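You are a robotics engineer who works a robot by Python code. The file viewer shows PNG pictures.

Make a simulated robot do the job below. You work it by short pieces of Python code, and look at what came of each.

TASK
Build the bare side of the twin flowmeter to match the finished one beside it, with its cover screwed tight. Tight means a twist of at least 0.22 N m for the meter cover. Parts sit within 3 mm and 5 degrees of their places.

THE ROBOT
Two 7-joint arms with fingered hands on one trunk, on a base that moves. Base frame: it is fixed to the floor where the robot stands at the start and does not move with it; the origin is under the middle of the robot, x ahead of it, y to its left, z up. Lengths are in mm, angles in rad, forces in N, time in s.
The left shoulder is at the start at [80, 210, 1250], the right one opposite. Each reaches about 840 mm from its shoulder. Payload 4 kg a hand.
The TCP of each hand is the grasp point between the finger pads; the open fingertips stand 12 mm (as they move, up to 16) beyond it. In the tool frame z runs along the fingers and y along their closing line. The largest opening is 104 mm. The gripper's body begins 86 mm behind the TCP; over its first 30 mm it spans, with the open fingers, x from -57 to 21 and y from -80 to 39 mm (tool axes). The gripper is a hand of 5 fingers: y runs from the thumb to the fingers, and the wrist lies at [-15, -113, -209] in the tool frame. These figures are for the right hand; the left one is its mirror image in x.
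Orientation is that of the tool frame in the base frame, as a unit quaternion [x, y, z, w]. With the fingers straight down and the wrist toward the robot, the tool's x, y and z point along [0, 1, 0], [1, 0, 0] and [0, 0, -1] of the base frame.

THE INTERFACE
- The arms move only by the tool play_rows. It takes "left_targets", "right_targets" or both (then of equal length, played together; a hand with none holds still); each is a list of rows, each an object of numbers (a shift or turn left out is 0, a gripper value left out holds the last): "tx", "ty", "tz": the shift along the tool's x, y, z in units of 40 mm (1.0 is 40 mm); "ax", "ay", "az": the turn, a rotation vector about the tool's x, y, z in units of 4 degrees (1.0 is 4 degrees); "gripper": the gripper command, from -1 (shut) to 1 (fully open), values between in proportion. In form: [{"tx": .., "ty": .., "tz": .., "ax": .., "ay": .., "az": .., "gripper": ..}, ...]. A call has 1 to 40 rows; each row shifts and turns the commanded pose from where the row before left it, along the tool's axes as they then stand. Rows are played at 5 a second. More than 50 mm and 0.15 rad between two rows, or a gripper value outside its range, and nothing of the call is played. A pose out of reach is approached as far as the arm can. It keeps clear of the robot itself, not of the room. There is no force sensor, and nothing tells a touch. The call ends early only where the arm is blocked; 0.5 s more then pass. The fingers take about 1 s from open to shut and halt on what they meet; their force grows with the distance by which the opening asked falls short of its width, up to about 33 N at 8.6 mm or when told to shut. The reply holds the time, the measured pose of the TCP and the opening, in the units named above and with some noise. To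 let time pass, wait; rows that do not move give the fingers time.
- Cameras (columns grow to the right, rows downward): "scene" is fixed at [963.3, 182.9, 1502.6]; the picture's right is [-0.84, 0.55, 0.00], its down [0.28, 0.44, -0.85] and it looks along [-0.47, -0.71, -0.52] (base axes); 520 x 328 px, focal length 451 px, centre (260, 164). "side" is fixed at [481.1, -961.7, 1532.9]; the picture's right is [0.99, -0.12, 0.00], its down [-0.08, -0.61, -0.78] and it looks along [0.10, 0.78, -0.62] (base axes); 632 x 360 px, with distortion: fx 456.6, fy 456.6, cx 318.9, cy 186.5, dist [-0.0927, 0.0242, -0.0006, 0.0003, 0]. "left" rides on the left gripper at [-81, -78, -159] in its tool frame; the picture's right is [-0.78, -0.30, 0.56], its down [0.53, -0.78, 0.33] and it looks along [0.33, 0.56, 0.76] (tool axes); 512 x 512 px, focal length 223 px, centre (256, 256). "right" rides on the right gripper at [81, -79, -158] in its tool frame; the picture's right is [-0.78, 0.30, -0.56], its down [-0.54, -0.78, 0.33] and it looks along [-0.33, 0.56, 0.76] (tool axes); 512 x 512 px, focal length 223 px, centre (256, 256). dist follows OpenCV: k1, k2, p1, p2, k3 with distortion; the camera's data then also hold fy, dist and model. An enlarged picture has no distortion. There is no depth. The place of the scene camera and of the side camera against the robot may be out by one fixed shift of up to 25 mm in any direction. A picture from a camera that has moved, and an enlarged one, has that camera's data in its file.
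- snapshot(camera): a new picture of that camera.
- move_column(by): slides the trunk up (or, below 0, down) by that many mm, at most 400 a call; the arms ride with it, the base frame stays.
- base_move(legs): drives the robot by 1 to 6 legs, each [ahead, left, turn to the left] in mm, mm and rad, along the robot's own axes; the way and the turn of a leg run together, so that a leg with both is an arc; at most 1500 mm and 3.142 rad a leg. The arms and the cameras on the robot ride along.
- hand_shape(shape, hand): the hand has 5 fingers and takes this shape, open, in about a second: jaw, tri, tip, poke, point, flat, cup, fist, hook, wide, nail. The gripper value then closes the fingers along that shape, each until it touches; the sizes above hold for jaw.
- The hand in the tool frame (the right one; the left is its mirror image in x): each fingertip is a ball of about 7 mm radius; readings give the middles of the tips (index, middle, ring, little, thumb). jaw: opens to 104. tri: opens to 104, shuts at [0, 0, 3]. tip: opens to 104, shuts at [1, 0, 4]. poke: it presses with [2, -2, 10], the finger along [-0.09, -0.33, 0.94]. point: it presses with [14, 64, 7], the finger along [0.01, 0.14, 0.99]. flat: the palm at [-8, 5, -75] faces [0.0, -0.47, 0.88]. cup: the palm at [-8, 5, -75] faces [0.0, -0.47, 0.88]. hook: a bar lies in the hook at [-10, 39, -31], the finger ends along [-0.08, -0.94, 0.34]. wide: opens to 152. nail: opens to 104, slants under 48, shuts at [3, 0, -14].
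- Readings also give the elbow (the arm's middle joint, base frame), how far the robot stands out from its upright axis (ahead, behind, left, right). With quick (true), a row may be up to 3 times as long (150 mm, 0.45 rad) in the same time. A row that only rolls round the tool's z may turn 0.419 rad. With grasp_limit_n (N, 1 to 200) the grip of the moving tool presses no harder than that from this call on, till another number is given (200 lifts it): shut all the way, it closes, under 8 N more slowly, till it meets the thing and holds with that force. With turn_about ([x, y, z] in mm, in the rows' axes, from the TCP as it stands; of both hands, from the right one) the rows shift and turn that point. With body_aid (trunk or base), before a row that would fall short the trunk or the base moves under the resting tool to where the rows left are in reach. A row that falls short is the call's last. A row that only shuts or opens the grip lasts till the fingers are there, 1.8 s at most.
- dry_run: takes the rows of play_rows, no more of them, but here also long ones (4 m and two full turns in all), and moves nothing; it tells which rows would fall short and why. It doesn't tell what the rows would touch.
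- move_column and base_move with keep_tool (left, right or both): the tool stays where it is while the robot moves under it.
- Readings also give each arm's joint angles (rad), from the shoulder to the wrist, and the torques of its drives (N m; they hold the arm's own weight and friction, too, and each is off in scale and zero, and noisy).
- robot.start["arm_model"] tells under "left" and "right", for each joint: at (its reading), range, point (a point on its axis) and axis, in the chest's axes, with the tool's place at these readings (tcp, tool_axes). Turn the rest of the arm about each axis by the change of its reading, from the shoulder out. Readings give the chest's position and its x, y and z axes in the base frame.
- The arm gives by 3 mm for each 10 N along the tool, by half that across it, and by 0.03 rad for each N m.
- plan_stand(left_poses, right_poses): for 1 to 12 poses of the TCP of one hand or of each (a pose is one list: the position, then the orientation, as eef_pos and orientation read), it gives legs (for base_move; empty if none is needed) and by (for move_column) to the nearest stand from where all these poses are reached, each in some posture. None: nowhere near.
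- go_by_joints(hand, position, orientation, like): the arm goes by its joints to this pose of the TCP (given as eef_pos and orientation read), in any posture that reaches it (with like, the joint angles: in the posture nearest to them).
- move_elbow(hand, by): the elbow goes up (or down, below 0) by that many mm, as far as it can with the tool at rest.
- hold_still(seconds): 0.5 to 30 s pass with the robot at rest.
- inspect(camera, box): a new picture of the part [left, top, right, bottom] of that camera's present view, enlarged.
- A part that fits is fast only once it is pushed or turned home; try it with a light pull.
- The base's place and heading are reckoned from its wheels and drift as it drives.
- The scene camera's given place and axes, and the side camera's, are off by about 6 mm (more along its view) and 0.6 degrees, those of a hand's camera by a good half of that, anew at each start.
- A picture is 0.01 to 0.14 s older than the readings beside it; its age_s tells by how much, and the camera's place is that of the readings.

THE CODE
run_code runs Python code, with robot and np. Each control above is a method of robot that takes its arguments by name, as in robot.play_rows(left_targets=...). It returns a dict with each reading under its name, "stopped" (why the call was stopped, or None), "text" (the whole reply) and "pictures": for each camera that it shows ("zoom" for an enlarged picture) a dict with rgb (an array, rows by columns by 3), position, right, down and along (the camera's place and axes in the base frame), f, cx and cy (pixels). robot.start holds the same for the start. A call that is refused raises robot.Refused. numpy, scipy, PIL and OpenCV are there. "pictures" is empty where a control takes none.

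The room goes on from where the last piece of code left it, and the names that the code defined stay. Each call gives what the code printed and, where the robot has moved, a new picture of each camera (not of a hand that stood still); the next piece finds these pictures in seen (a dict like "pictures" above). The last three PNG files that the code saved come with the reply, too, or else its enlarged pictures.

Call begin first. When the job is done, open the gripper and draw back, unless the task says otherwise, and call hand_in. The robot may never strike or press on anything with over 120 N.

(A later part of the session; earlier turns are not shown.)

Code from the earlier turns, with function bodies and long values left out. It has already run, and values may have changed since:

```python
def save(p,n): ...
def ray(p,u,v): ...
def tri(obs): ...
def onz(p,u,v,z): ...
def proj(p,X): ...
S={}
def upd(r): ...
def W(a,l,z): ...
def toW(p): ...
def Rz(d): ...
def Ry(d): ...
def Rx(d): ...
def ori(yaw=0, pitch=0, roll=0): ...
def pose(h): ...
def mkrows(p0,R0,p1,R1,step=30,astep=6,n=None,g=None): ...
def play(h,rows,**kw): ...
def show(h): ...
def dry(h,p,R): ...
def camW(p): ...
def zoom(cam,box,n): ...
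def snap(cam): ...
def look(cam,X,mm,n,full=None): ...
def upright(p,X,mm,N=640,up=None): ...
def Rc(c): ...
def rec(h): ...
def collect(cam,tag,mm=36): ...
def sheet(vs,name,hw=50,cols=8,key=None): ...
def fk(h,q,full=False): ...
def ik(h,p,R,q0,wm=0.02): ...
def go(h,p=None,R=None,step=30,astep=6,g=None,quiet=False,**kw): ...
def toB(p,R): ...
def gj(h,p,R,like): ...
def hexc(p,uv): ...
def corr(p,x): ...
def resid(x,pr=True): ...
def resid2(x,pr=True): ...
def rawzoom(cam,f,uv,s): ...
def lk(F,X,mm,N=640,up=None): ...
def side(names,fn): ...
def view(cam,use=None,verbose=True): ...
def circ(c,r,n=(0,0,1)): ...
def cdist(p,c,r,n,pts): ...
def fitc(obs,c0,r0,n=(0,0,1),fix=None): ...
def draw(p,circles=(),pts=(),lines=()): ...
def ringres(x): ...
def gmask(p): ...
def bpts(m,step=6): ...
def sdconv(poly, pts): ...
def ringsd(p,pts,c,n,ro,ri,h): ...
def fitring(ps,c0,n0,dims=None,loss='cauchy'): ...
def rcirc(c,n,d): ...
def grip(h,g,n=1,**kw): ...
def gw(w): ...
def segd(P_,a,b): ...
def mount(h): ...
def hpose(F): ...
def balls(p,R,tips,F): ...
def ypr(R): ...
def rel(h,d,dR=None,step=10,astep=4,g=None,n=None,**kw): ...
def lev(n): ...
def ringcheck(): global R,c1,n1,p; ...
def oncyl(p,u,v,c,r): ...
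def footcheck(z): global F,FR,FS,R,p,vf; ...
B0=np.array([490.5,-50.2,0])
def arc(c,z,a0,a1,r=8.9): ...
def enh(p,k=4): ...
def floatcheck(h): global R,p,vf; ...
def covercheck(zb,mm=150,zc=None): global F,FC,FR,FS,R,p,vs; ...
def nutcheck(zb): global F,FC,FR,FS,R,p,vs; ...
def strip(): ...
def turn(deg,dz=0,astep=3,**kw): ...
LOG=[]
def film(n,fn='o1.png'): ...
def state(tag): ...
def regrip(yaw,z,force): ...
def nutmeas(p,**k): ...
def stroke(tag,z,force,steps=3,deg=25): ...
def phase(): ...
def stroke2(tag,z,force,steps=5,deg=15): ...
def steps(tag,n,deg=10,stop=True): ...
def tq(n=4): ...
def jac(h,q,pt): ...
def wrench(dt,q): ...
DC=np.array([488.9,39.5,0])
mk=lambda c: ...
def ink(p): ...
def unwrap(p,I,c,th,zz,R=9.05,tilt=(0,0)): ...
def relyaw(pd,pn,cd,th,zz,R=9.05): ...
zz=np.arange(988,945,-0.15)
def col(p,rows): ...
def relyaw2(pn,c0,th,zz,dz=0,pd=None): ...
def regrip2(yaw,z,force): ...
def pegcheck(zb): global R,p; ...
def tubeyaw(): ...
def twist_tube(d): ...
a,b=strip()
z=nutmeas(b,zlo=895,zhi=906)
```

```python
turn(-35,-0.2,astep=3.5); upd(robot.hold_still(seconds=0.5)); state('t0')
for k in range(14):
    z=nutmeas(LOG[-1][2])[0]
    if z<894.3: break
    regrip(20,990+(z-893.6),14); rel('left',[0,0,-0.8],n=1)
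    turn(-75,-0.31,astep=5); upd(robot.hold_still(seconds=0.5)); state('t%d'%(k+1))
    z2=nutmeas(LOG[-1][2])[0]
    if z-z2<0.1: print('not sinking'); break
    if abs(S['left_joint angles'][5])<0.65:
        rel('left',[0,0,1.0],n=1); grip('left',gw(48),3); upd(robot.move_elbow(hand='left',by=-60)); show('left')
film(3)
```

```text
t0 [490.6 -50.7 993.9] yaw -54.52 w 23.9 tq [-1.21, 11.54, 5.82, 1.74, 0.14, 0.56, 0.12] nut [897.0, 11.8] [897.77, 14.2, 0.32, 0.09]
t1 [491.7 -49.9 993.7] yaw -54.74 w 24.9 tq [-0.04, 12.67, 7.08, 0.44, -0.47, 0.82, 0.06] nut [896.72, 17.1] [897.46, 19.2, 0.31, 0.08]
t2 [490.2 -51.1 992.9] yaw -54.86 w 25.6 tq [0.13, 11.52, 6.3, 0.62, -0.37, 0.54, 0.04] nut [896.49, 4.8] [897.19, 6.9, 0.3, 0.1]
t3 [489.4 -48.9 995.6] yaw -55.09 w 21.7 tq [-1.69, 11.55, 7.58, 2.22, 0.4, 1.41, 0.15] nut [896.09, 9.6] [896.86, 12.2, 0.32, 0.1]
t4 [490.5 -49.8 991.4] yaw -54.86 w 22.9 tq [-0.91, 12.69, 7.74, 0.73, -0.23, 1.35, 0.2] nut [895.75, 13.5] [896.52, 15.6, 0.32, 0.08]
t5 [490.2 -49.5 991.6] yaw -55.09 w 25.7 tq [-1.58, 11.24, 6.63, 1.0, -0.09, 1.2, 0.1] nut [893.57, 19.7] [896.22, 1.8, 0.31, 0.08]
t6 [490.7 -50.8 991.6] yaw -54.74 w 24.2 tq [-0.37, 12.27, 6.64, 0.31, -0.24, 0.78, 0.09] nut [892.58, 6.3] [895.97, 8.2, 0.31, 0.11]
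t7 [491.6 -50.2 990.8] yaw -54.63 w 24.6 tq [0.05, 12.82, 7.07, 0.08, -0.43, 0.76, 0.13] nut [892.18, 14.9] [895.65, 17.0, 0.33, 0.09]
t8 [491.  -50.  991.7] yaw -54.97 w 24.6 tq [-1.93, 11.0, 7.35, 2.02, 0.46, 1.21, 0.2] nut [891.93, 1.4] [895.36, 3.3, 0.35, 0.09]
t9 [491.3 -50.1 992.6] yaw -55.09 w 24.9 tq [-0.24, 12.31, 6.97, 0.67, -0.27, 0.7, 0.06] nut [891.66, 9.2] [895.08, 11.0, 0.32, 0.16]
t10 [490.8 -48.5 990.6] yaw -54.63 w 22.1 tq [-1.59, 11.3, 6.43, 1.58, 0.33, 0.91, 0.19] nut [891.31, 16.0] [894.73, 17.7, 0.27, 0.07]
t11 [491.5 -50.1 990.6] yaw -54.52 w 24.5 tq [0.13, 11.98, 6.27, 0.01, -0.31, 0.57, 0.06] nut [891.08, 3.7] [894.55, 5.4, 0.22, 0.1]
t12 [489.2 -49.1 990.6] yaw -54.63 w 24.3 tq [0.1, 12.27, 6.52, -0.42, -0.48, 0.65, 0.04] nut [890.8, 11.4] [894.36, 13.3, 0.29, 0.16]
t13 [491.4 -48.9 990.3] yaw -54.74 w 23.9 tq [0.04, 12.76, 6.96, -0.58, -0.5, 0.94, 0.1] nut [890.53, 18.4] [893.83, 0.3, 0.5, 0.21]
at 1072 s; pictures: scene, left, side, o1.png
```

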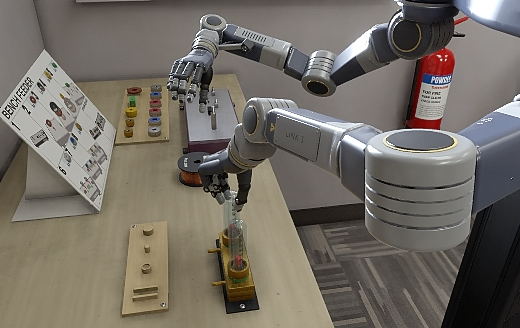

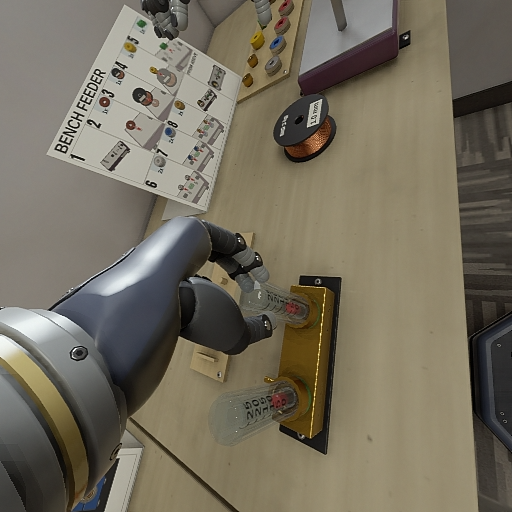

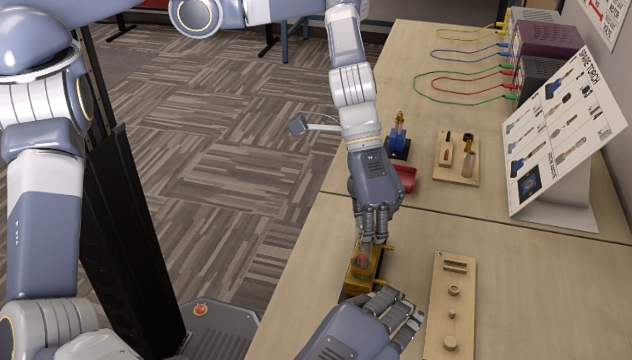

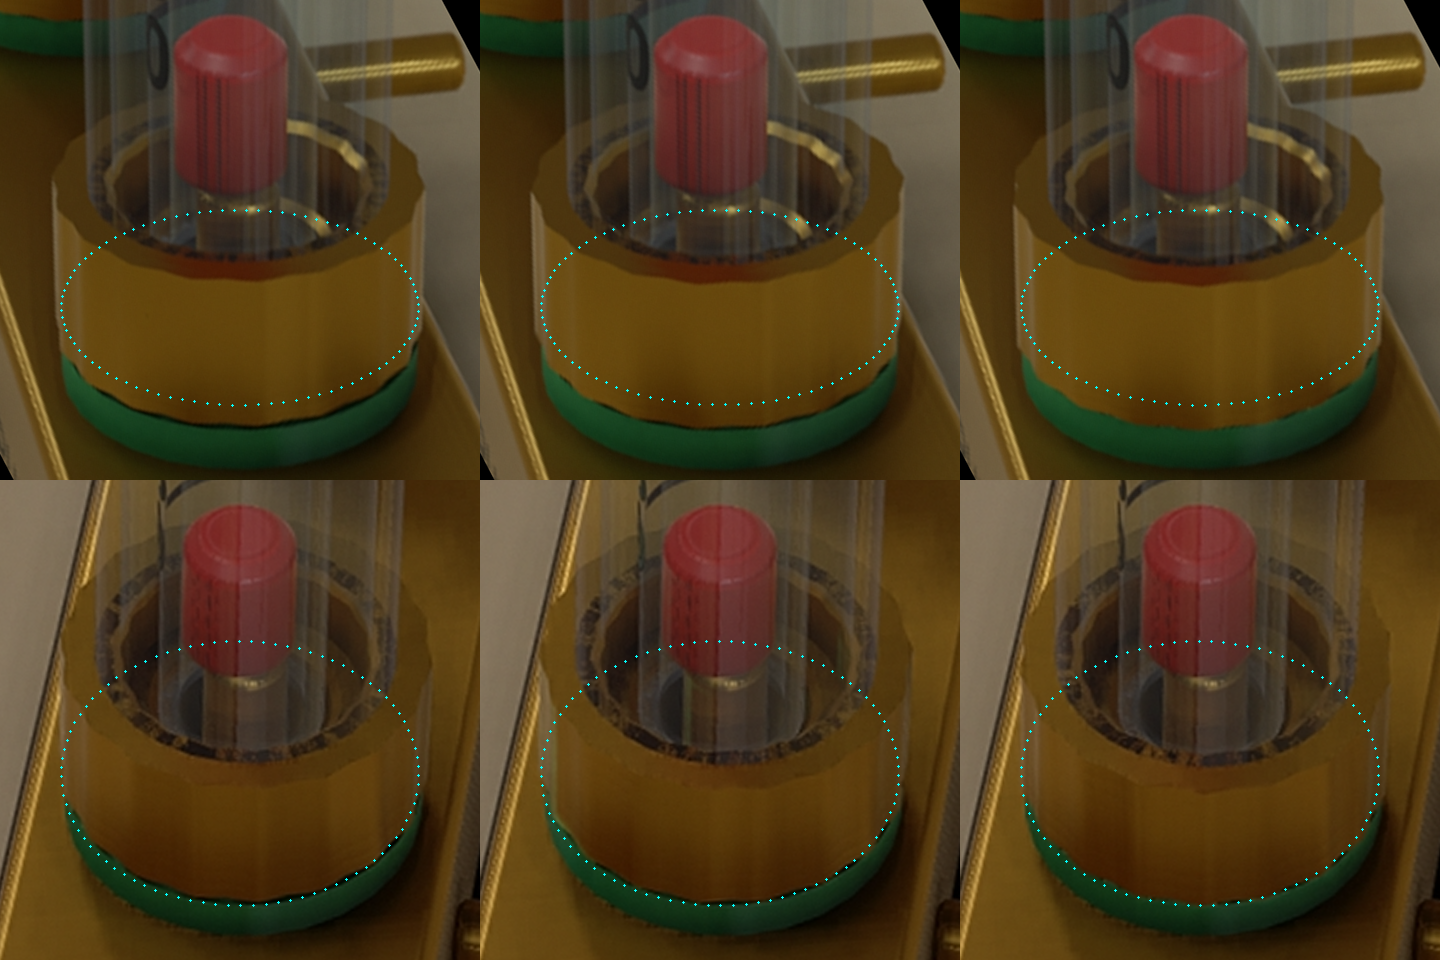

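```python
regrip(20,990.0,20); state('v grip'); ok=steps('v',7); print(ok)
regrip(10,990.0,28); state('w grip'); steps('w',4,stop=False)
T1=tq(); q1=S['left_joint angles']; state('held'); y1=ypr(hpose(view('left',verbose=False))[1])
grip('left',gw(48),3); T0=tq(); state('free'); y0=ypr(hpose(view('left',verbose=False))[1])
print(T1.mean(0).round(2),T0.mean(0).round(2),wrench(T1.mean(0)-T0.mean(0),q1),y1,y0)
film(3)
```

```text
v grip [489.3 -51.  989.7] yaw 19.73 w 24.0 tq [0.06, 13.62, 5.78, -0.51, -1.04, -0.49, 0.14] nut [890.52, 19.8] [893.88, 1.7, 0.52, 0.19]
v.0 [489.3 -52.2 988.9] yaw 9.97 w 23.3 tq [-1.29, 13.35, 5.87, 0.12, -1.15, 0.17, 0.16] nut [890.41, 10.7] [893.81, 13.4, 0.53, 0.2]
   turned 8.3
v.1 [489.  -51.9 988.9] yaw 0.36 w 23.0 tq [-0.07, 13.3, 6.09, -0.15, -1.16, -0.09, 0.1] nut [890.43, 1.1] [893.63, 2.8, 0.44, 0.21]
   turned 10.6
v.2 [489.2 -51.3 990.6] yaw -9.66 w 23.0 tq [-0.06, 13.3, 6.79, -0.23, -1.28, 0.09, 0.08] nut [890.41, 11.4] [893.64, 13.4, 0.48, 0.2]
   turned 9.4
v.3 [489.3 -51.3 990.5] yaw -19.55 w 22.9 tq [-0.87, 12.74, 6.82, -0.23, -1.06, 0.64, 0.11] nut [890.35, 2.2] [893.59, 4.0, 0.47, 0.22]
   turned 9.4
v.4 [489.6 -51.  990.5] yaw -29.28 w 22.9 tq [-0.83, 12.52, 7.55, -1.28, -1.28, 0.95, 0.12] nut [890.38, 13.4] [893.64, 15.4, 0.5, 0.2]
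   turned 8.6
v.5 [489.3 -50.4 989.9] yaw -39.4 w 23.0 tq [-0.84, 12.65, 7.78, -0.88, -1.03, 1.23, 0.05] nut [890.36, 6.4] [893.65, 8.3, 0.45, 0.25]
   turned 7.1
v.6 [489.5 -50.3 990. ] yaw -49.43 w 22.6 tq [-1.56, 12.52, 8.09, -0.12, -0.53, 1.56, 0.05] nut [891.21, 15.7] [893.56, 19.6, 0.5, 0.2]
   turned 8.7
True
w grip [489.2 -49.2 989.9] yaw 10.29 w 21.3 tq [0.18, 13.14, 5.78, -0.1, -0.83, -0.44, 0.05] nut [893.05, 11.2] [893.61, 19.5, 0.52, 0.21]
w.0 [491.2 -48.8 990.1] yaw 0.36 w 20.7 tq [-0.87, 12.96, 6.36, 0.01, -1.22, 0.14, 0.01] nut [892.9, 8.3] [893.59, 17.5, 0.53, 0.2]
   turned 2.0
w.1 [490.9 -49.  989.9] yaw -9.25 w 20.4 tq [-0.36, 11.6, 4.99, 0.81, -0.28, -0.09, -0.16] nut [892.95, 19.6] [893.61, 7.0, 0.48, 0.23]
   turned 10.5
w.2 [491.  -49.1 990.1] yaw -18.94 w 20.3 tq [-0.34, 13.02, 6.32, -0.35, -1.14, 0.26, -0.22] nut [892.93, 8.0] [893.63, 16.3, 0.51, 0.22]
   turned 10.7
w.3 [490.7 -48.9 990.5] yaw -28.77 w 20.6 tq [-2.31, 11.52, 7.49, 1.69, -0.37, 1.13, -0.16] nut [892.85, 3.6] [893.61, 11.6, 0.53, 0.22]
   turned 4.7
held [490.7 -48.9 990.4] yaw -29.39 w 21.0 tq [-1.84, 11.87, 7.06, 1.22, -0.38, 1.1, -0.06] nut [892.95, 3.5] [893.58, 11.5, 0.52, 0.21]
free [490.3 -48.8 991.9] yaw -29.86 w 47.3 tq [-0.28, 12.18, 6.16, -0.11, -0.65, 0.32, 0.1] nut [892.9, 3.8] [893.55, 12.0, 0.53, 0.23]
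[-1.68 12.1   7.1   1.26 -0.39  1.06 -0.1 ] [-0.21 12.13  6.1   0.06 -0.6   0.32  0.08] (array([-1.78, -1.56,  1.78, -0.01,  0.08, -0.37]), array([0.87, 0.93, 0.87, 0.19, 0.19, 0.1 ]), array([ 0.  ,  0.02,  0.  , -0.05,  0.01,  0.  , -0.  ])) [-29.44   0.23   0.56] [-29.94   0.22   0.57]
at 1112 s; pictures: scene, left, side, o1.png
```

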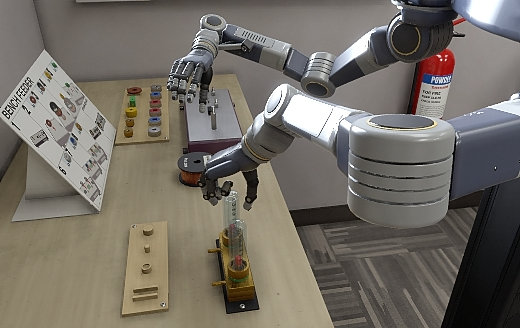

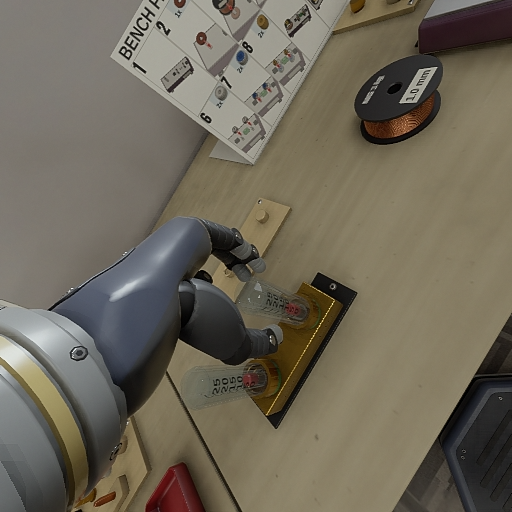

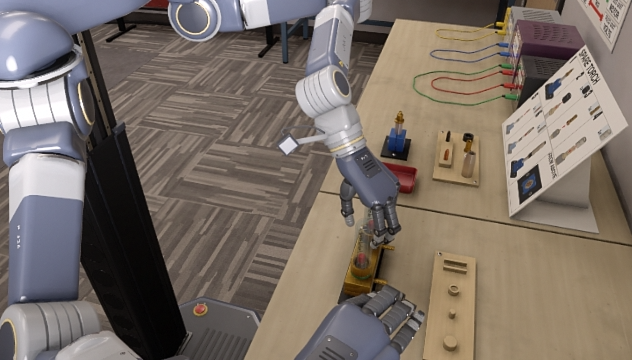

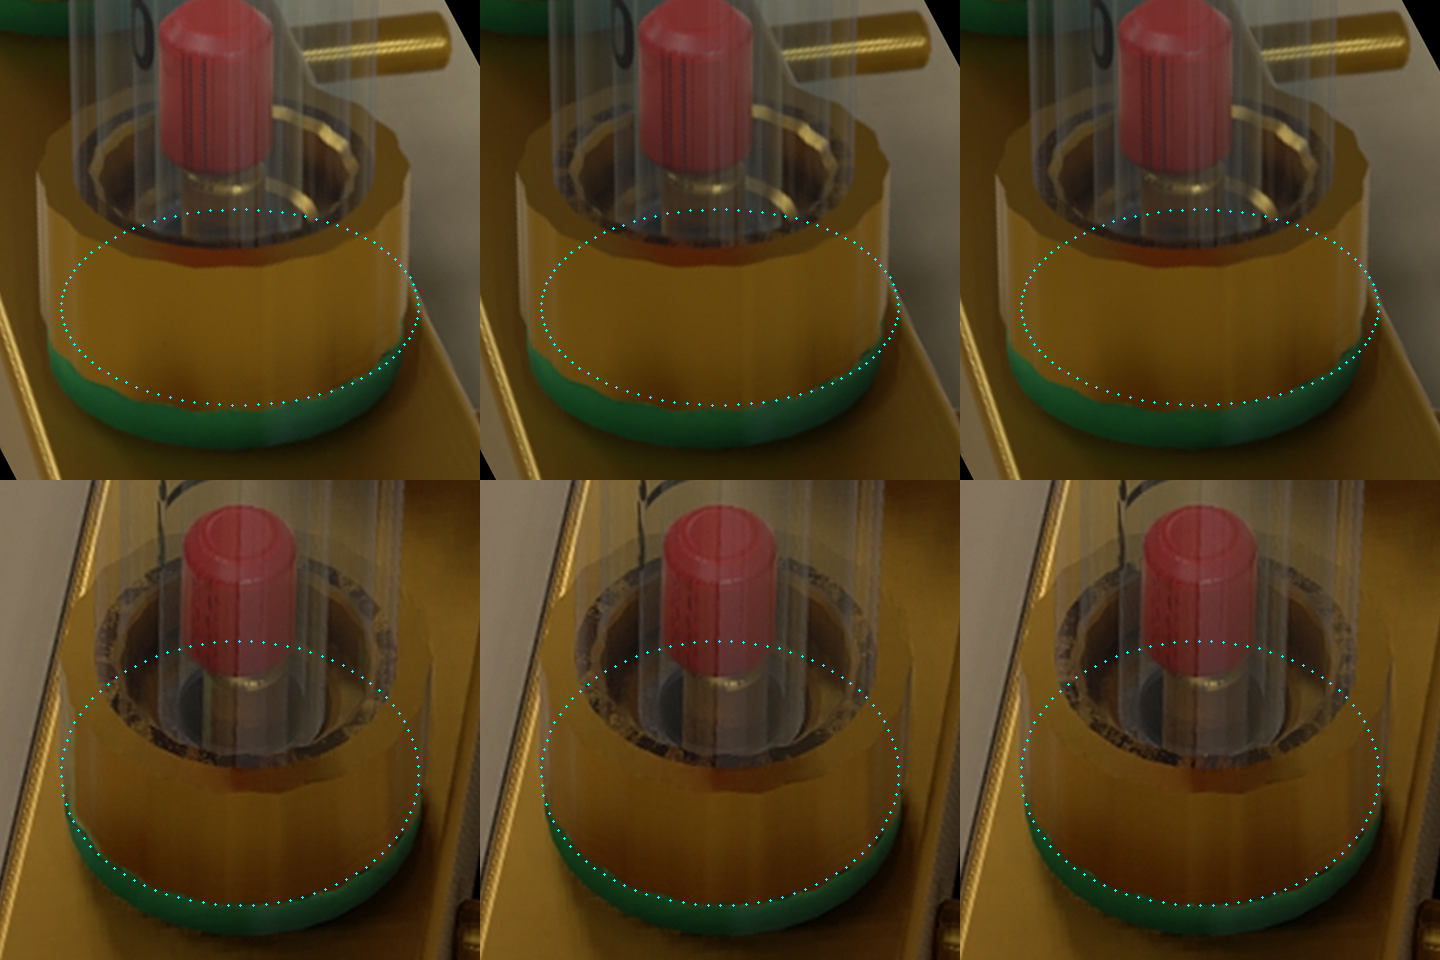

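```python
regrip(0,990.0,28); state('x grip'); steps('x',3,stop=False)
T1=tq(); q1=S['left_joint angles']; state('held'); y1=ypr(hpose(view('left',verbose=False))[1])
grip('left',gw(48),3); T0=tq(); state('free'); y0=ypr(hpose(view('left',verbose=False))[1])
print(T1.mean(0).round(2),T0.mean(0).round(2),wrench(T1.mean(0)-T0.mean(0),q1),y1,y0)
rel('left',[0,0,80],step=12,grasp_limit_n=200)
go('left',[475,-30,1100],ori(-10,18),step=20,astep=4,g=gw(30))
F,v=tubeyaw()
go('left',[450,50,1078],ori(-10,42),step=20,astep=4); upd(robot.hold_still(seconds=0.7))
F=view('left'); v1=lk(F,DC+[0,0,950],140,N=800); v2=lk(F,B0+[0,0,950],140,N=800)
print('done',relyaw2(v1,[488.9,39.6],np.arange(115,240,1.),zz),'new',relyaw2(v2,[490,-50.3],np.arange(115,240,1.),zz))
side([draw(v1,mk(DC)),draw(v2,mk(B0))],'o1.png'); side([lk(F,[490,-5,945],210,N=900)],'o2.png')
```

```text
x grip [490.  -48.9 990.3] yaw -0.05 w 23.3 tq [-0.67, 13.17, 6.61, -0.22, -1.04, 0.05, 0.15] nut [892.87, 3.9] [893.56, 12.1, 0.55, 0.22]
x.0 [490.  -48.6 989.2] yaw -9.66 w 22.1 tq [-1.2, 12.92, 6.86, -0.29, -1.17, 0.62, 0.11] nut [892.91, 4.1] [893.55, 11.8, 0.53, 0.23]
   turned 0.3
x.1 [490.2 -47.8 989.5] yaw -18.94 w 22.1 tq [-2.01, 12.75, 7.92, -0.06, -1.31, 1.35, -0.01] nut [891.87, 9.4] [893.58, 11.3, 0.5, 0.23]
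   turned 0.5
x.2 [490.5 -47.3 989.8] yaw -28.56 w 22.1 tq [-2.24, 12.68, 8.45, 0.55, -0.82, 1.45, -0.14] nut [891.85, 18.8] [893.54, 0.7, 0.53, 0.2]
   turned 10.6
held [490.4 -46.8 989. ] yaw -28.52 w 21.6 tq [-2.42, 12.66, 8.19, 0.97, -0.81, 1.62, -0.1] nut [891.85, 18.9] [893.53, 0.6, 0.54, 0.21]
free [490.4 -48.5 991.6] yaw -29.75 w 47.8 tq [-0.24, 12.21, 6.2, -0.46, -0.59, 0.3, 0.1] nut [892.03, 14.7] [893.5, 1.0, 0.53, 0.21]
[-2.31 12.63  8.28  1.03 -0.84  1.57 -0.11] [-0.29 12.16  6.19 -0.15 -0.61  0.34  0.1 ] (array([-0.88, -3.41,  2.98, -0.02, -0.09, -0.44]), array([0.87, 0.93, 0.87, 0.19, 0.19, 0.1 ]), array([ 0.04, -0.11,  0.07,  0.07, -0.02, -0.01,  0.  ])) [-28.59   0.23   0.17] [-29.79   0.22  -0.08]
left W [ 475.4  -30.  1099.4] ypr [-10.31  17.85  -0.23] w 30.2 q [0.262, 1.857, -1.698, 1.97, 0.808, -1.37, 1.707] elb [ 351.  306. 1330.]
tube yaw, lateral, dz, tilt (array([-1.24,  0.59, -0.03, -0.04]), np.float64(16.7))
left W [ 450.3   49.4 1076.4] ypr [-9.97 42.23  0.44] w 30.6 q [0.342, 1.766, -2.199, 2.306, -0.005, -1.667, 2.196] elb [ 346.  324. 1319.]
left reg ['s2', 's4'] [-0.21  0.69 -1.12 -0.01 -0.    0.01] res [-0.02 -0.04  0.01  0.07]
done (array([ 0.28,  0.25, -0.22, -0.01]), np.float64(65.4)) new (array([-1.27,  0.63, -0.23,  0.14]), np.float64(62.1))
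at 1137 s; pictures: scene, left, side, o1.png, o2.png
```

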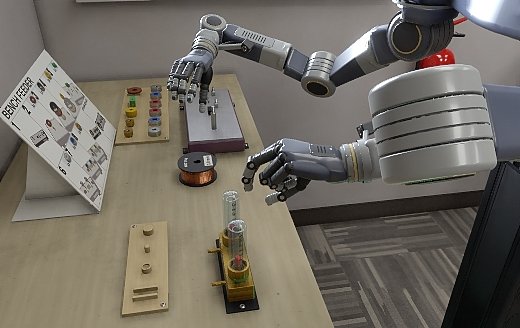

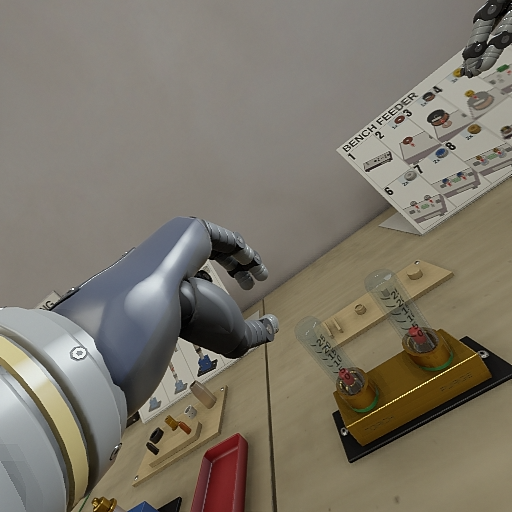

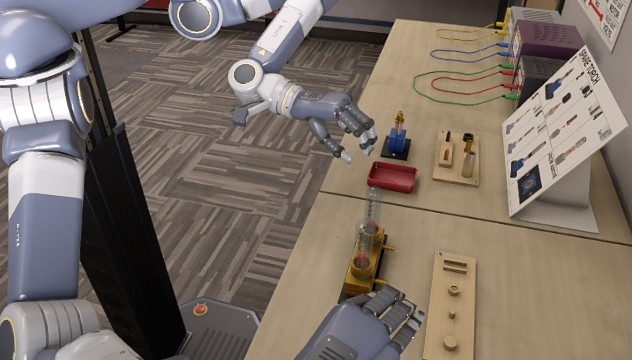

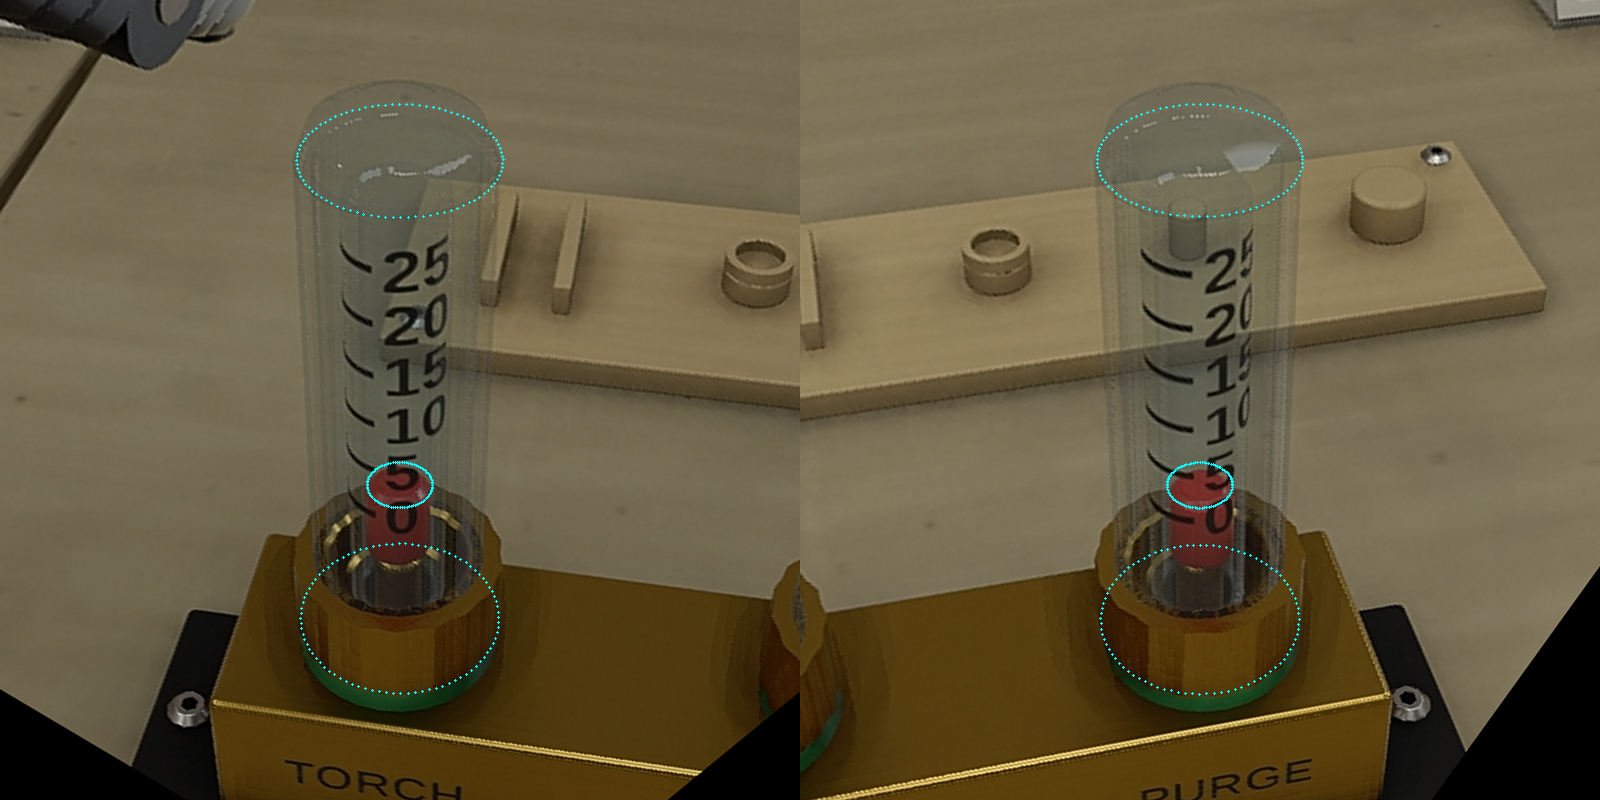

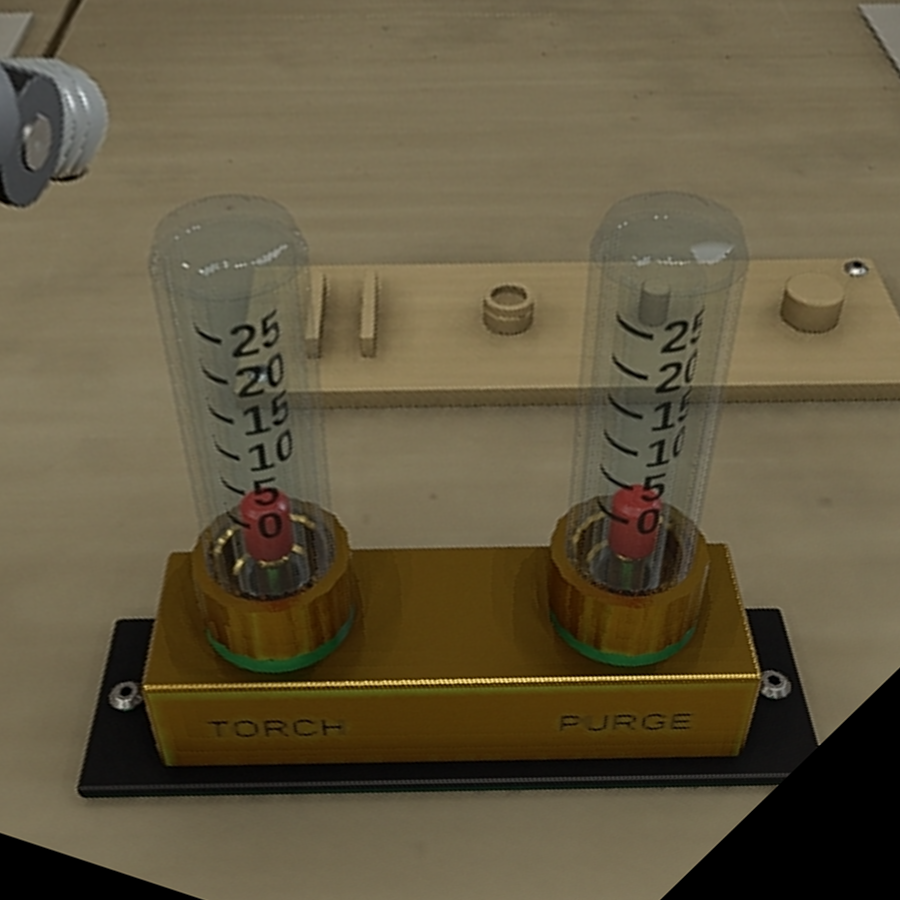

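```python
go('left',[450,120,1170],ori(-10,30),step=20,astep=4)
go('left',[430,260,1200],ori(-10,25),step=25,astep=4,g=1)
go('right',[460,-420,1190],ori(40,22),step=20,astep=4,g=1)
upd(robot.hold_still(seconds=1.0))
zoom('scene',[195,180,275,320],'end')
```

```text
left W [ 452.1  120.5 1170. ] ypr [-10.34  30.1   -0.37] w 30.6 q [0.997, 1.723, -1.353, 2.393, 0.691, -1.272, 1.405] elb [ 224.  474. 1292.]
left W [ 428.2  257.7 1200.8] ypr [-9.93 25.29 -0.03] w 95.2 q [1.67, 1.642, -1.093, 2.307, 1.361, -0.937, 0.651] elb [  34.  510. 1263.]
right W [ 458.9 -420.3 1192.3] ypr [40.3  22.15 -0.17] w 103.7 q [1.358, 1.218, -0.642, 1.408, 1.761, -1.644, -0.714] elb [ 129. -481. 1129.]
at 1145 s; pictures: scene, right, left, side, end.png
```

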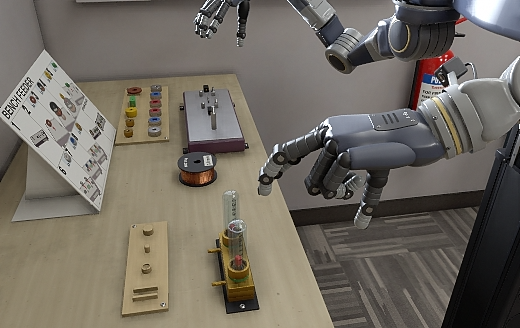

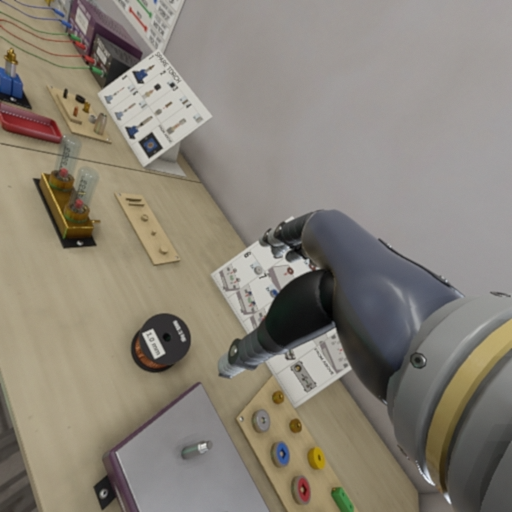

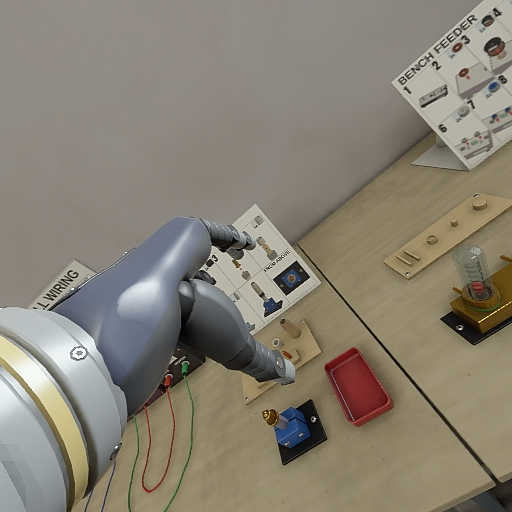

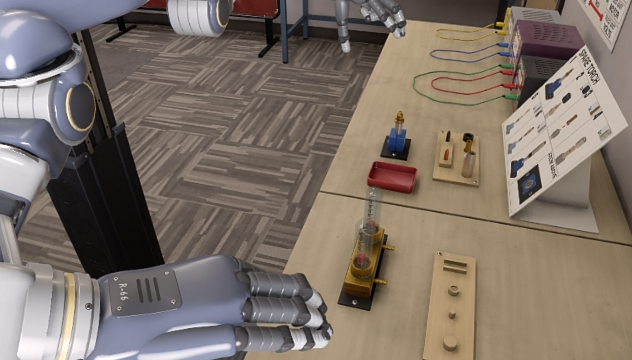

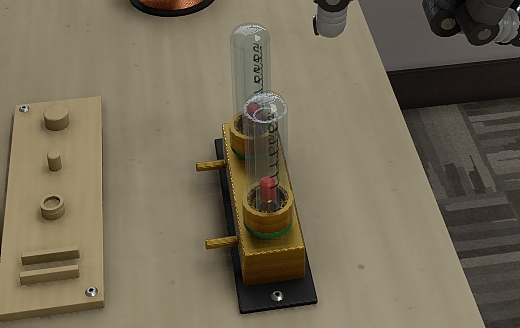

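```python
from PIL import Image
a=robot.snapshot(camera="scene"); b=robot.snapshot(camera="side")
Image.fromarray(a["pictures"]["scene"]["rgb"]).resize((1040,656)).save("final_scene.png")
Image.fromarray(b["pictures"]["side"]["rgb"]).resize((1264,720)).save("final_side.png")
print(b["text"][:1500])
```

```text
taken
at 1148 s; pictures: final_scene.png, final_side.png
```

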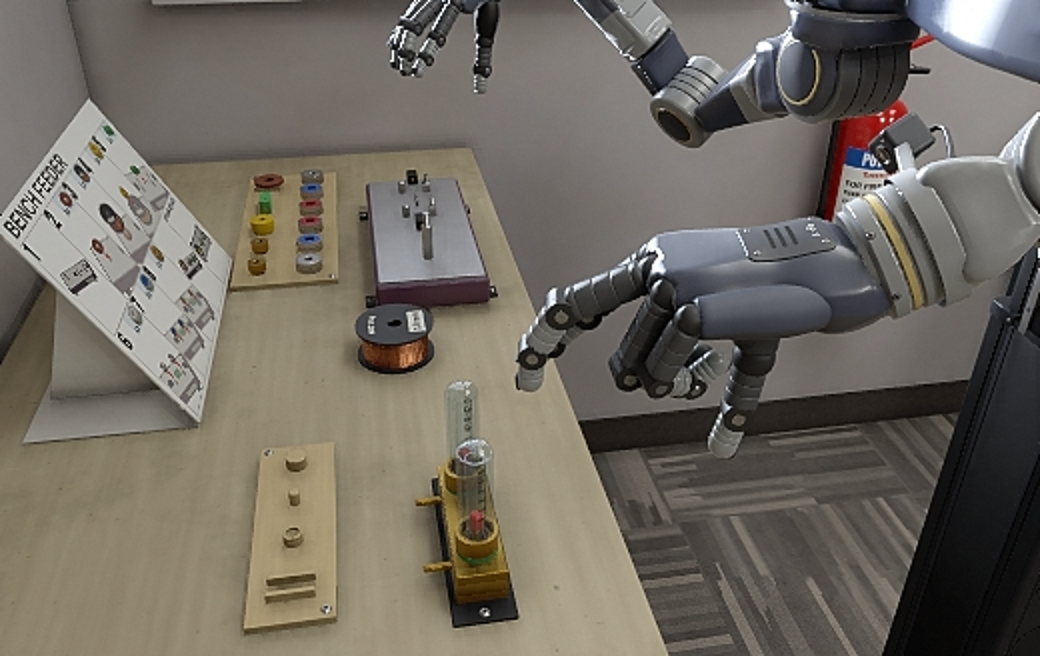

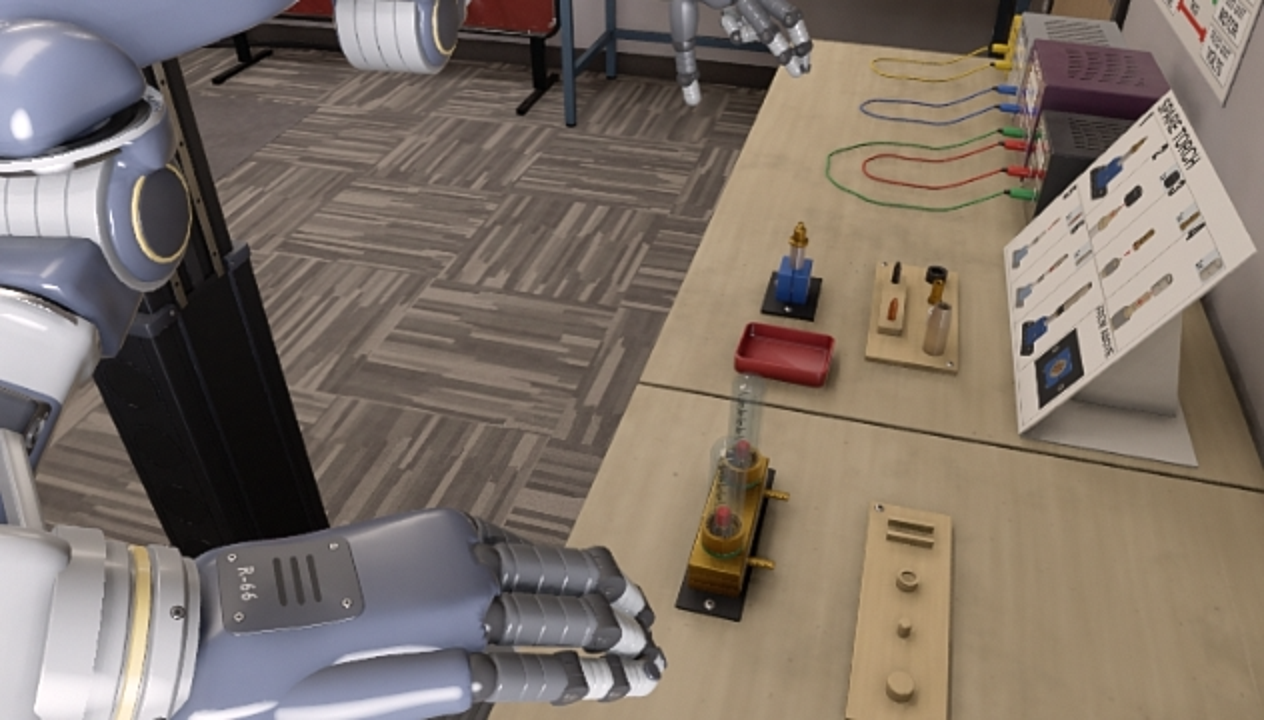

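Request:
hand_in()

```text
Handed in.
```

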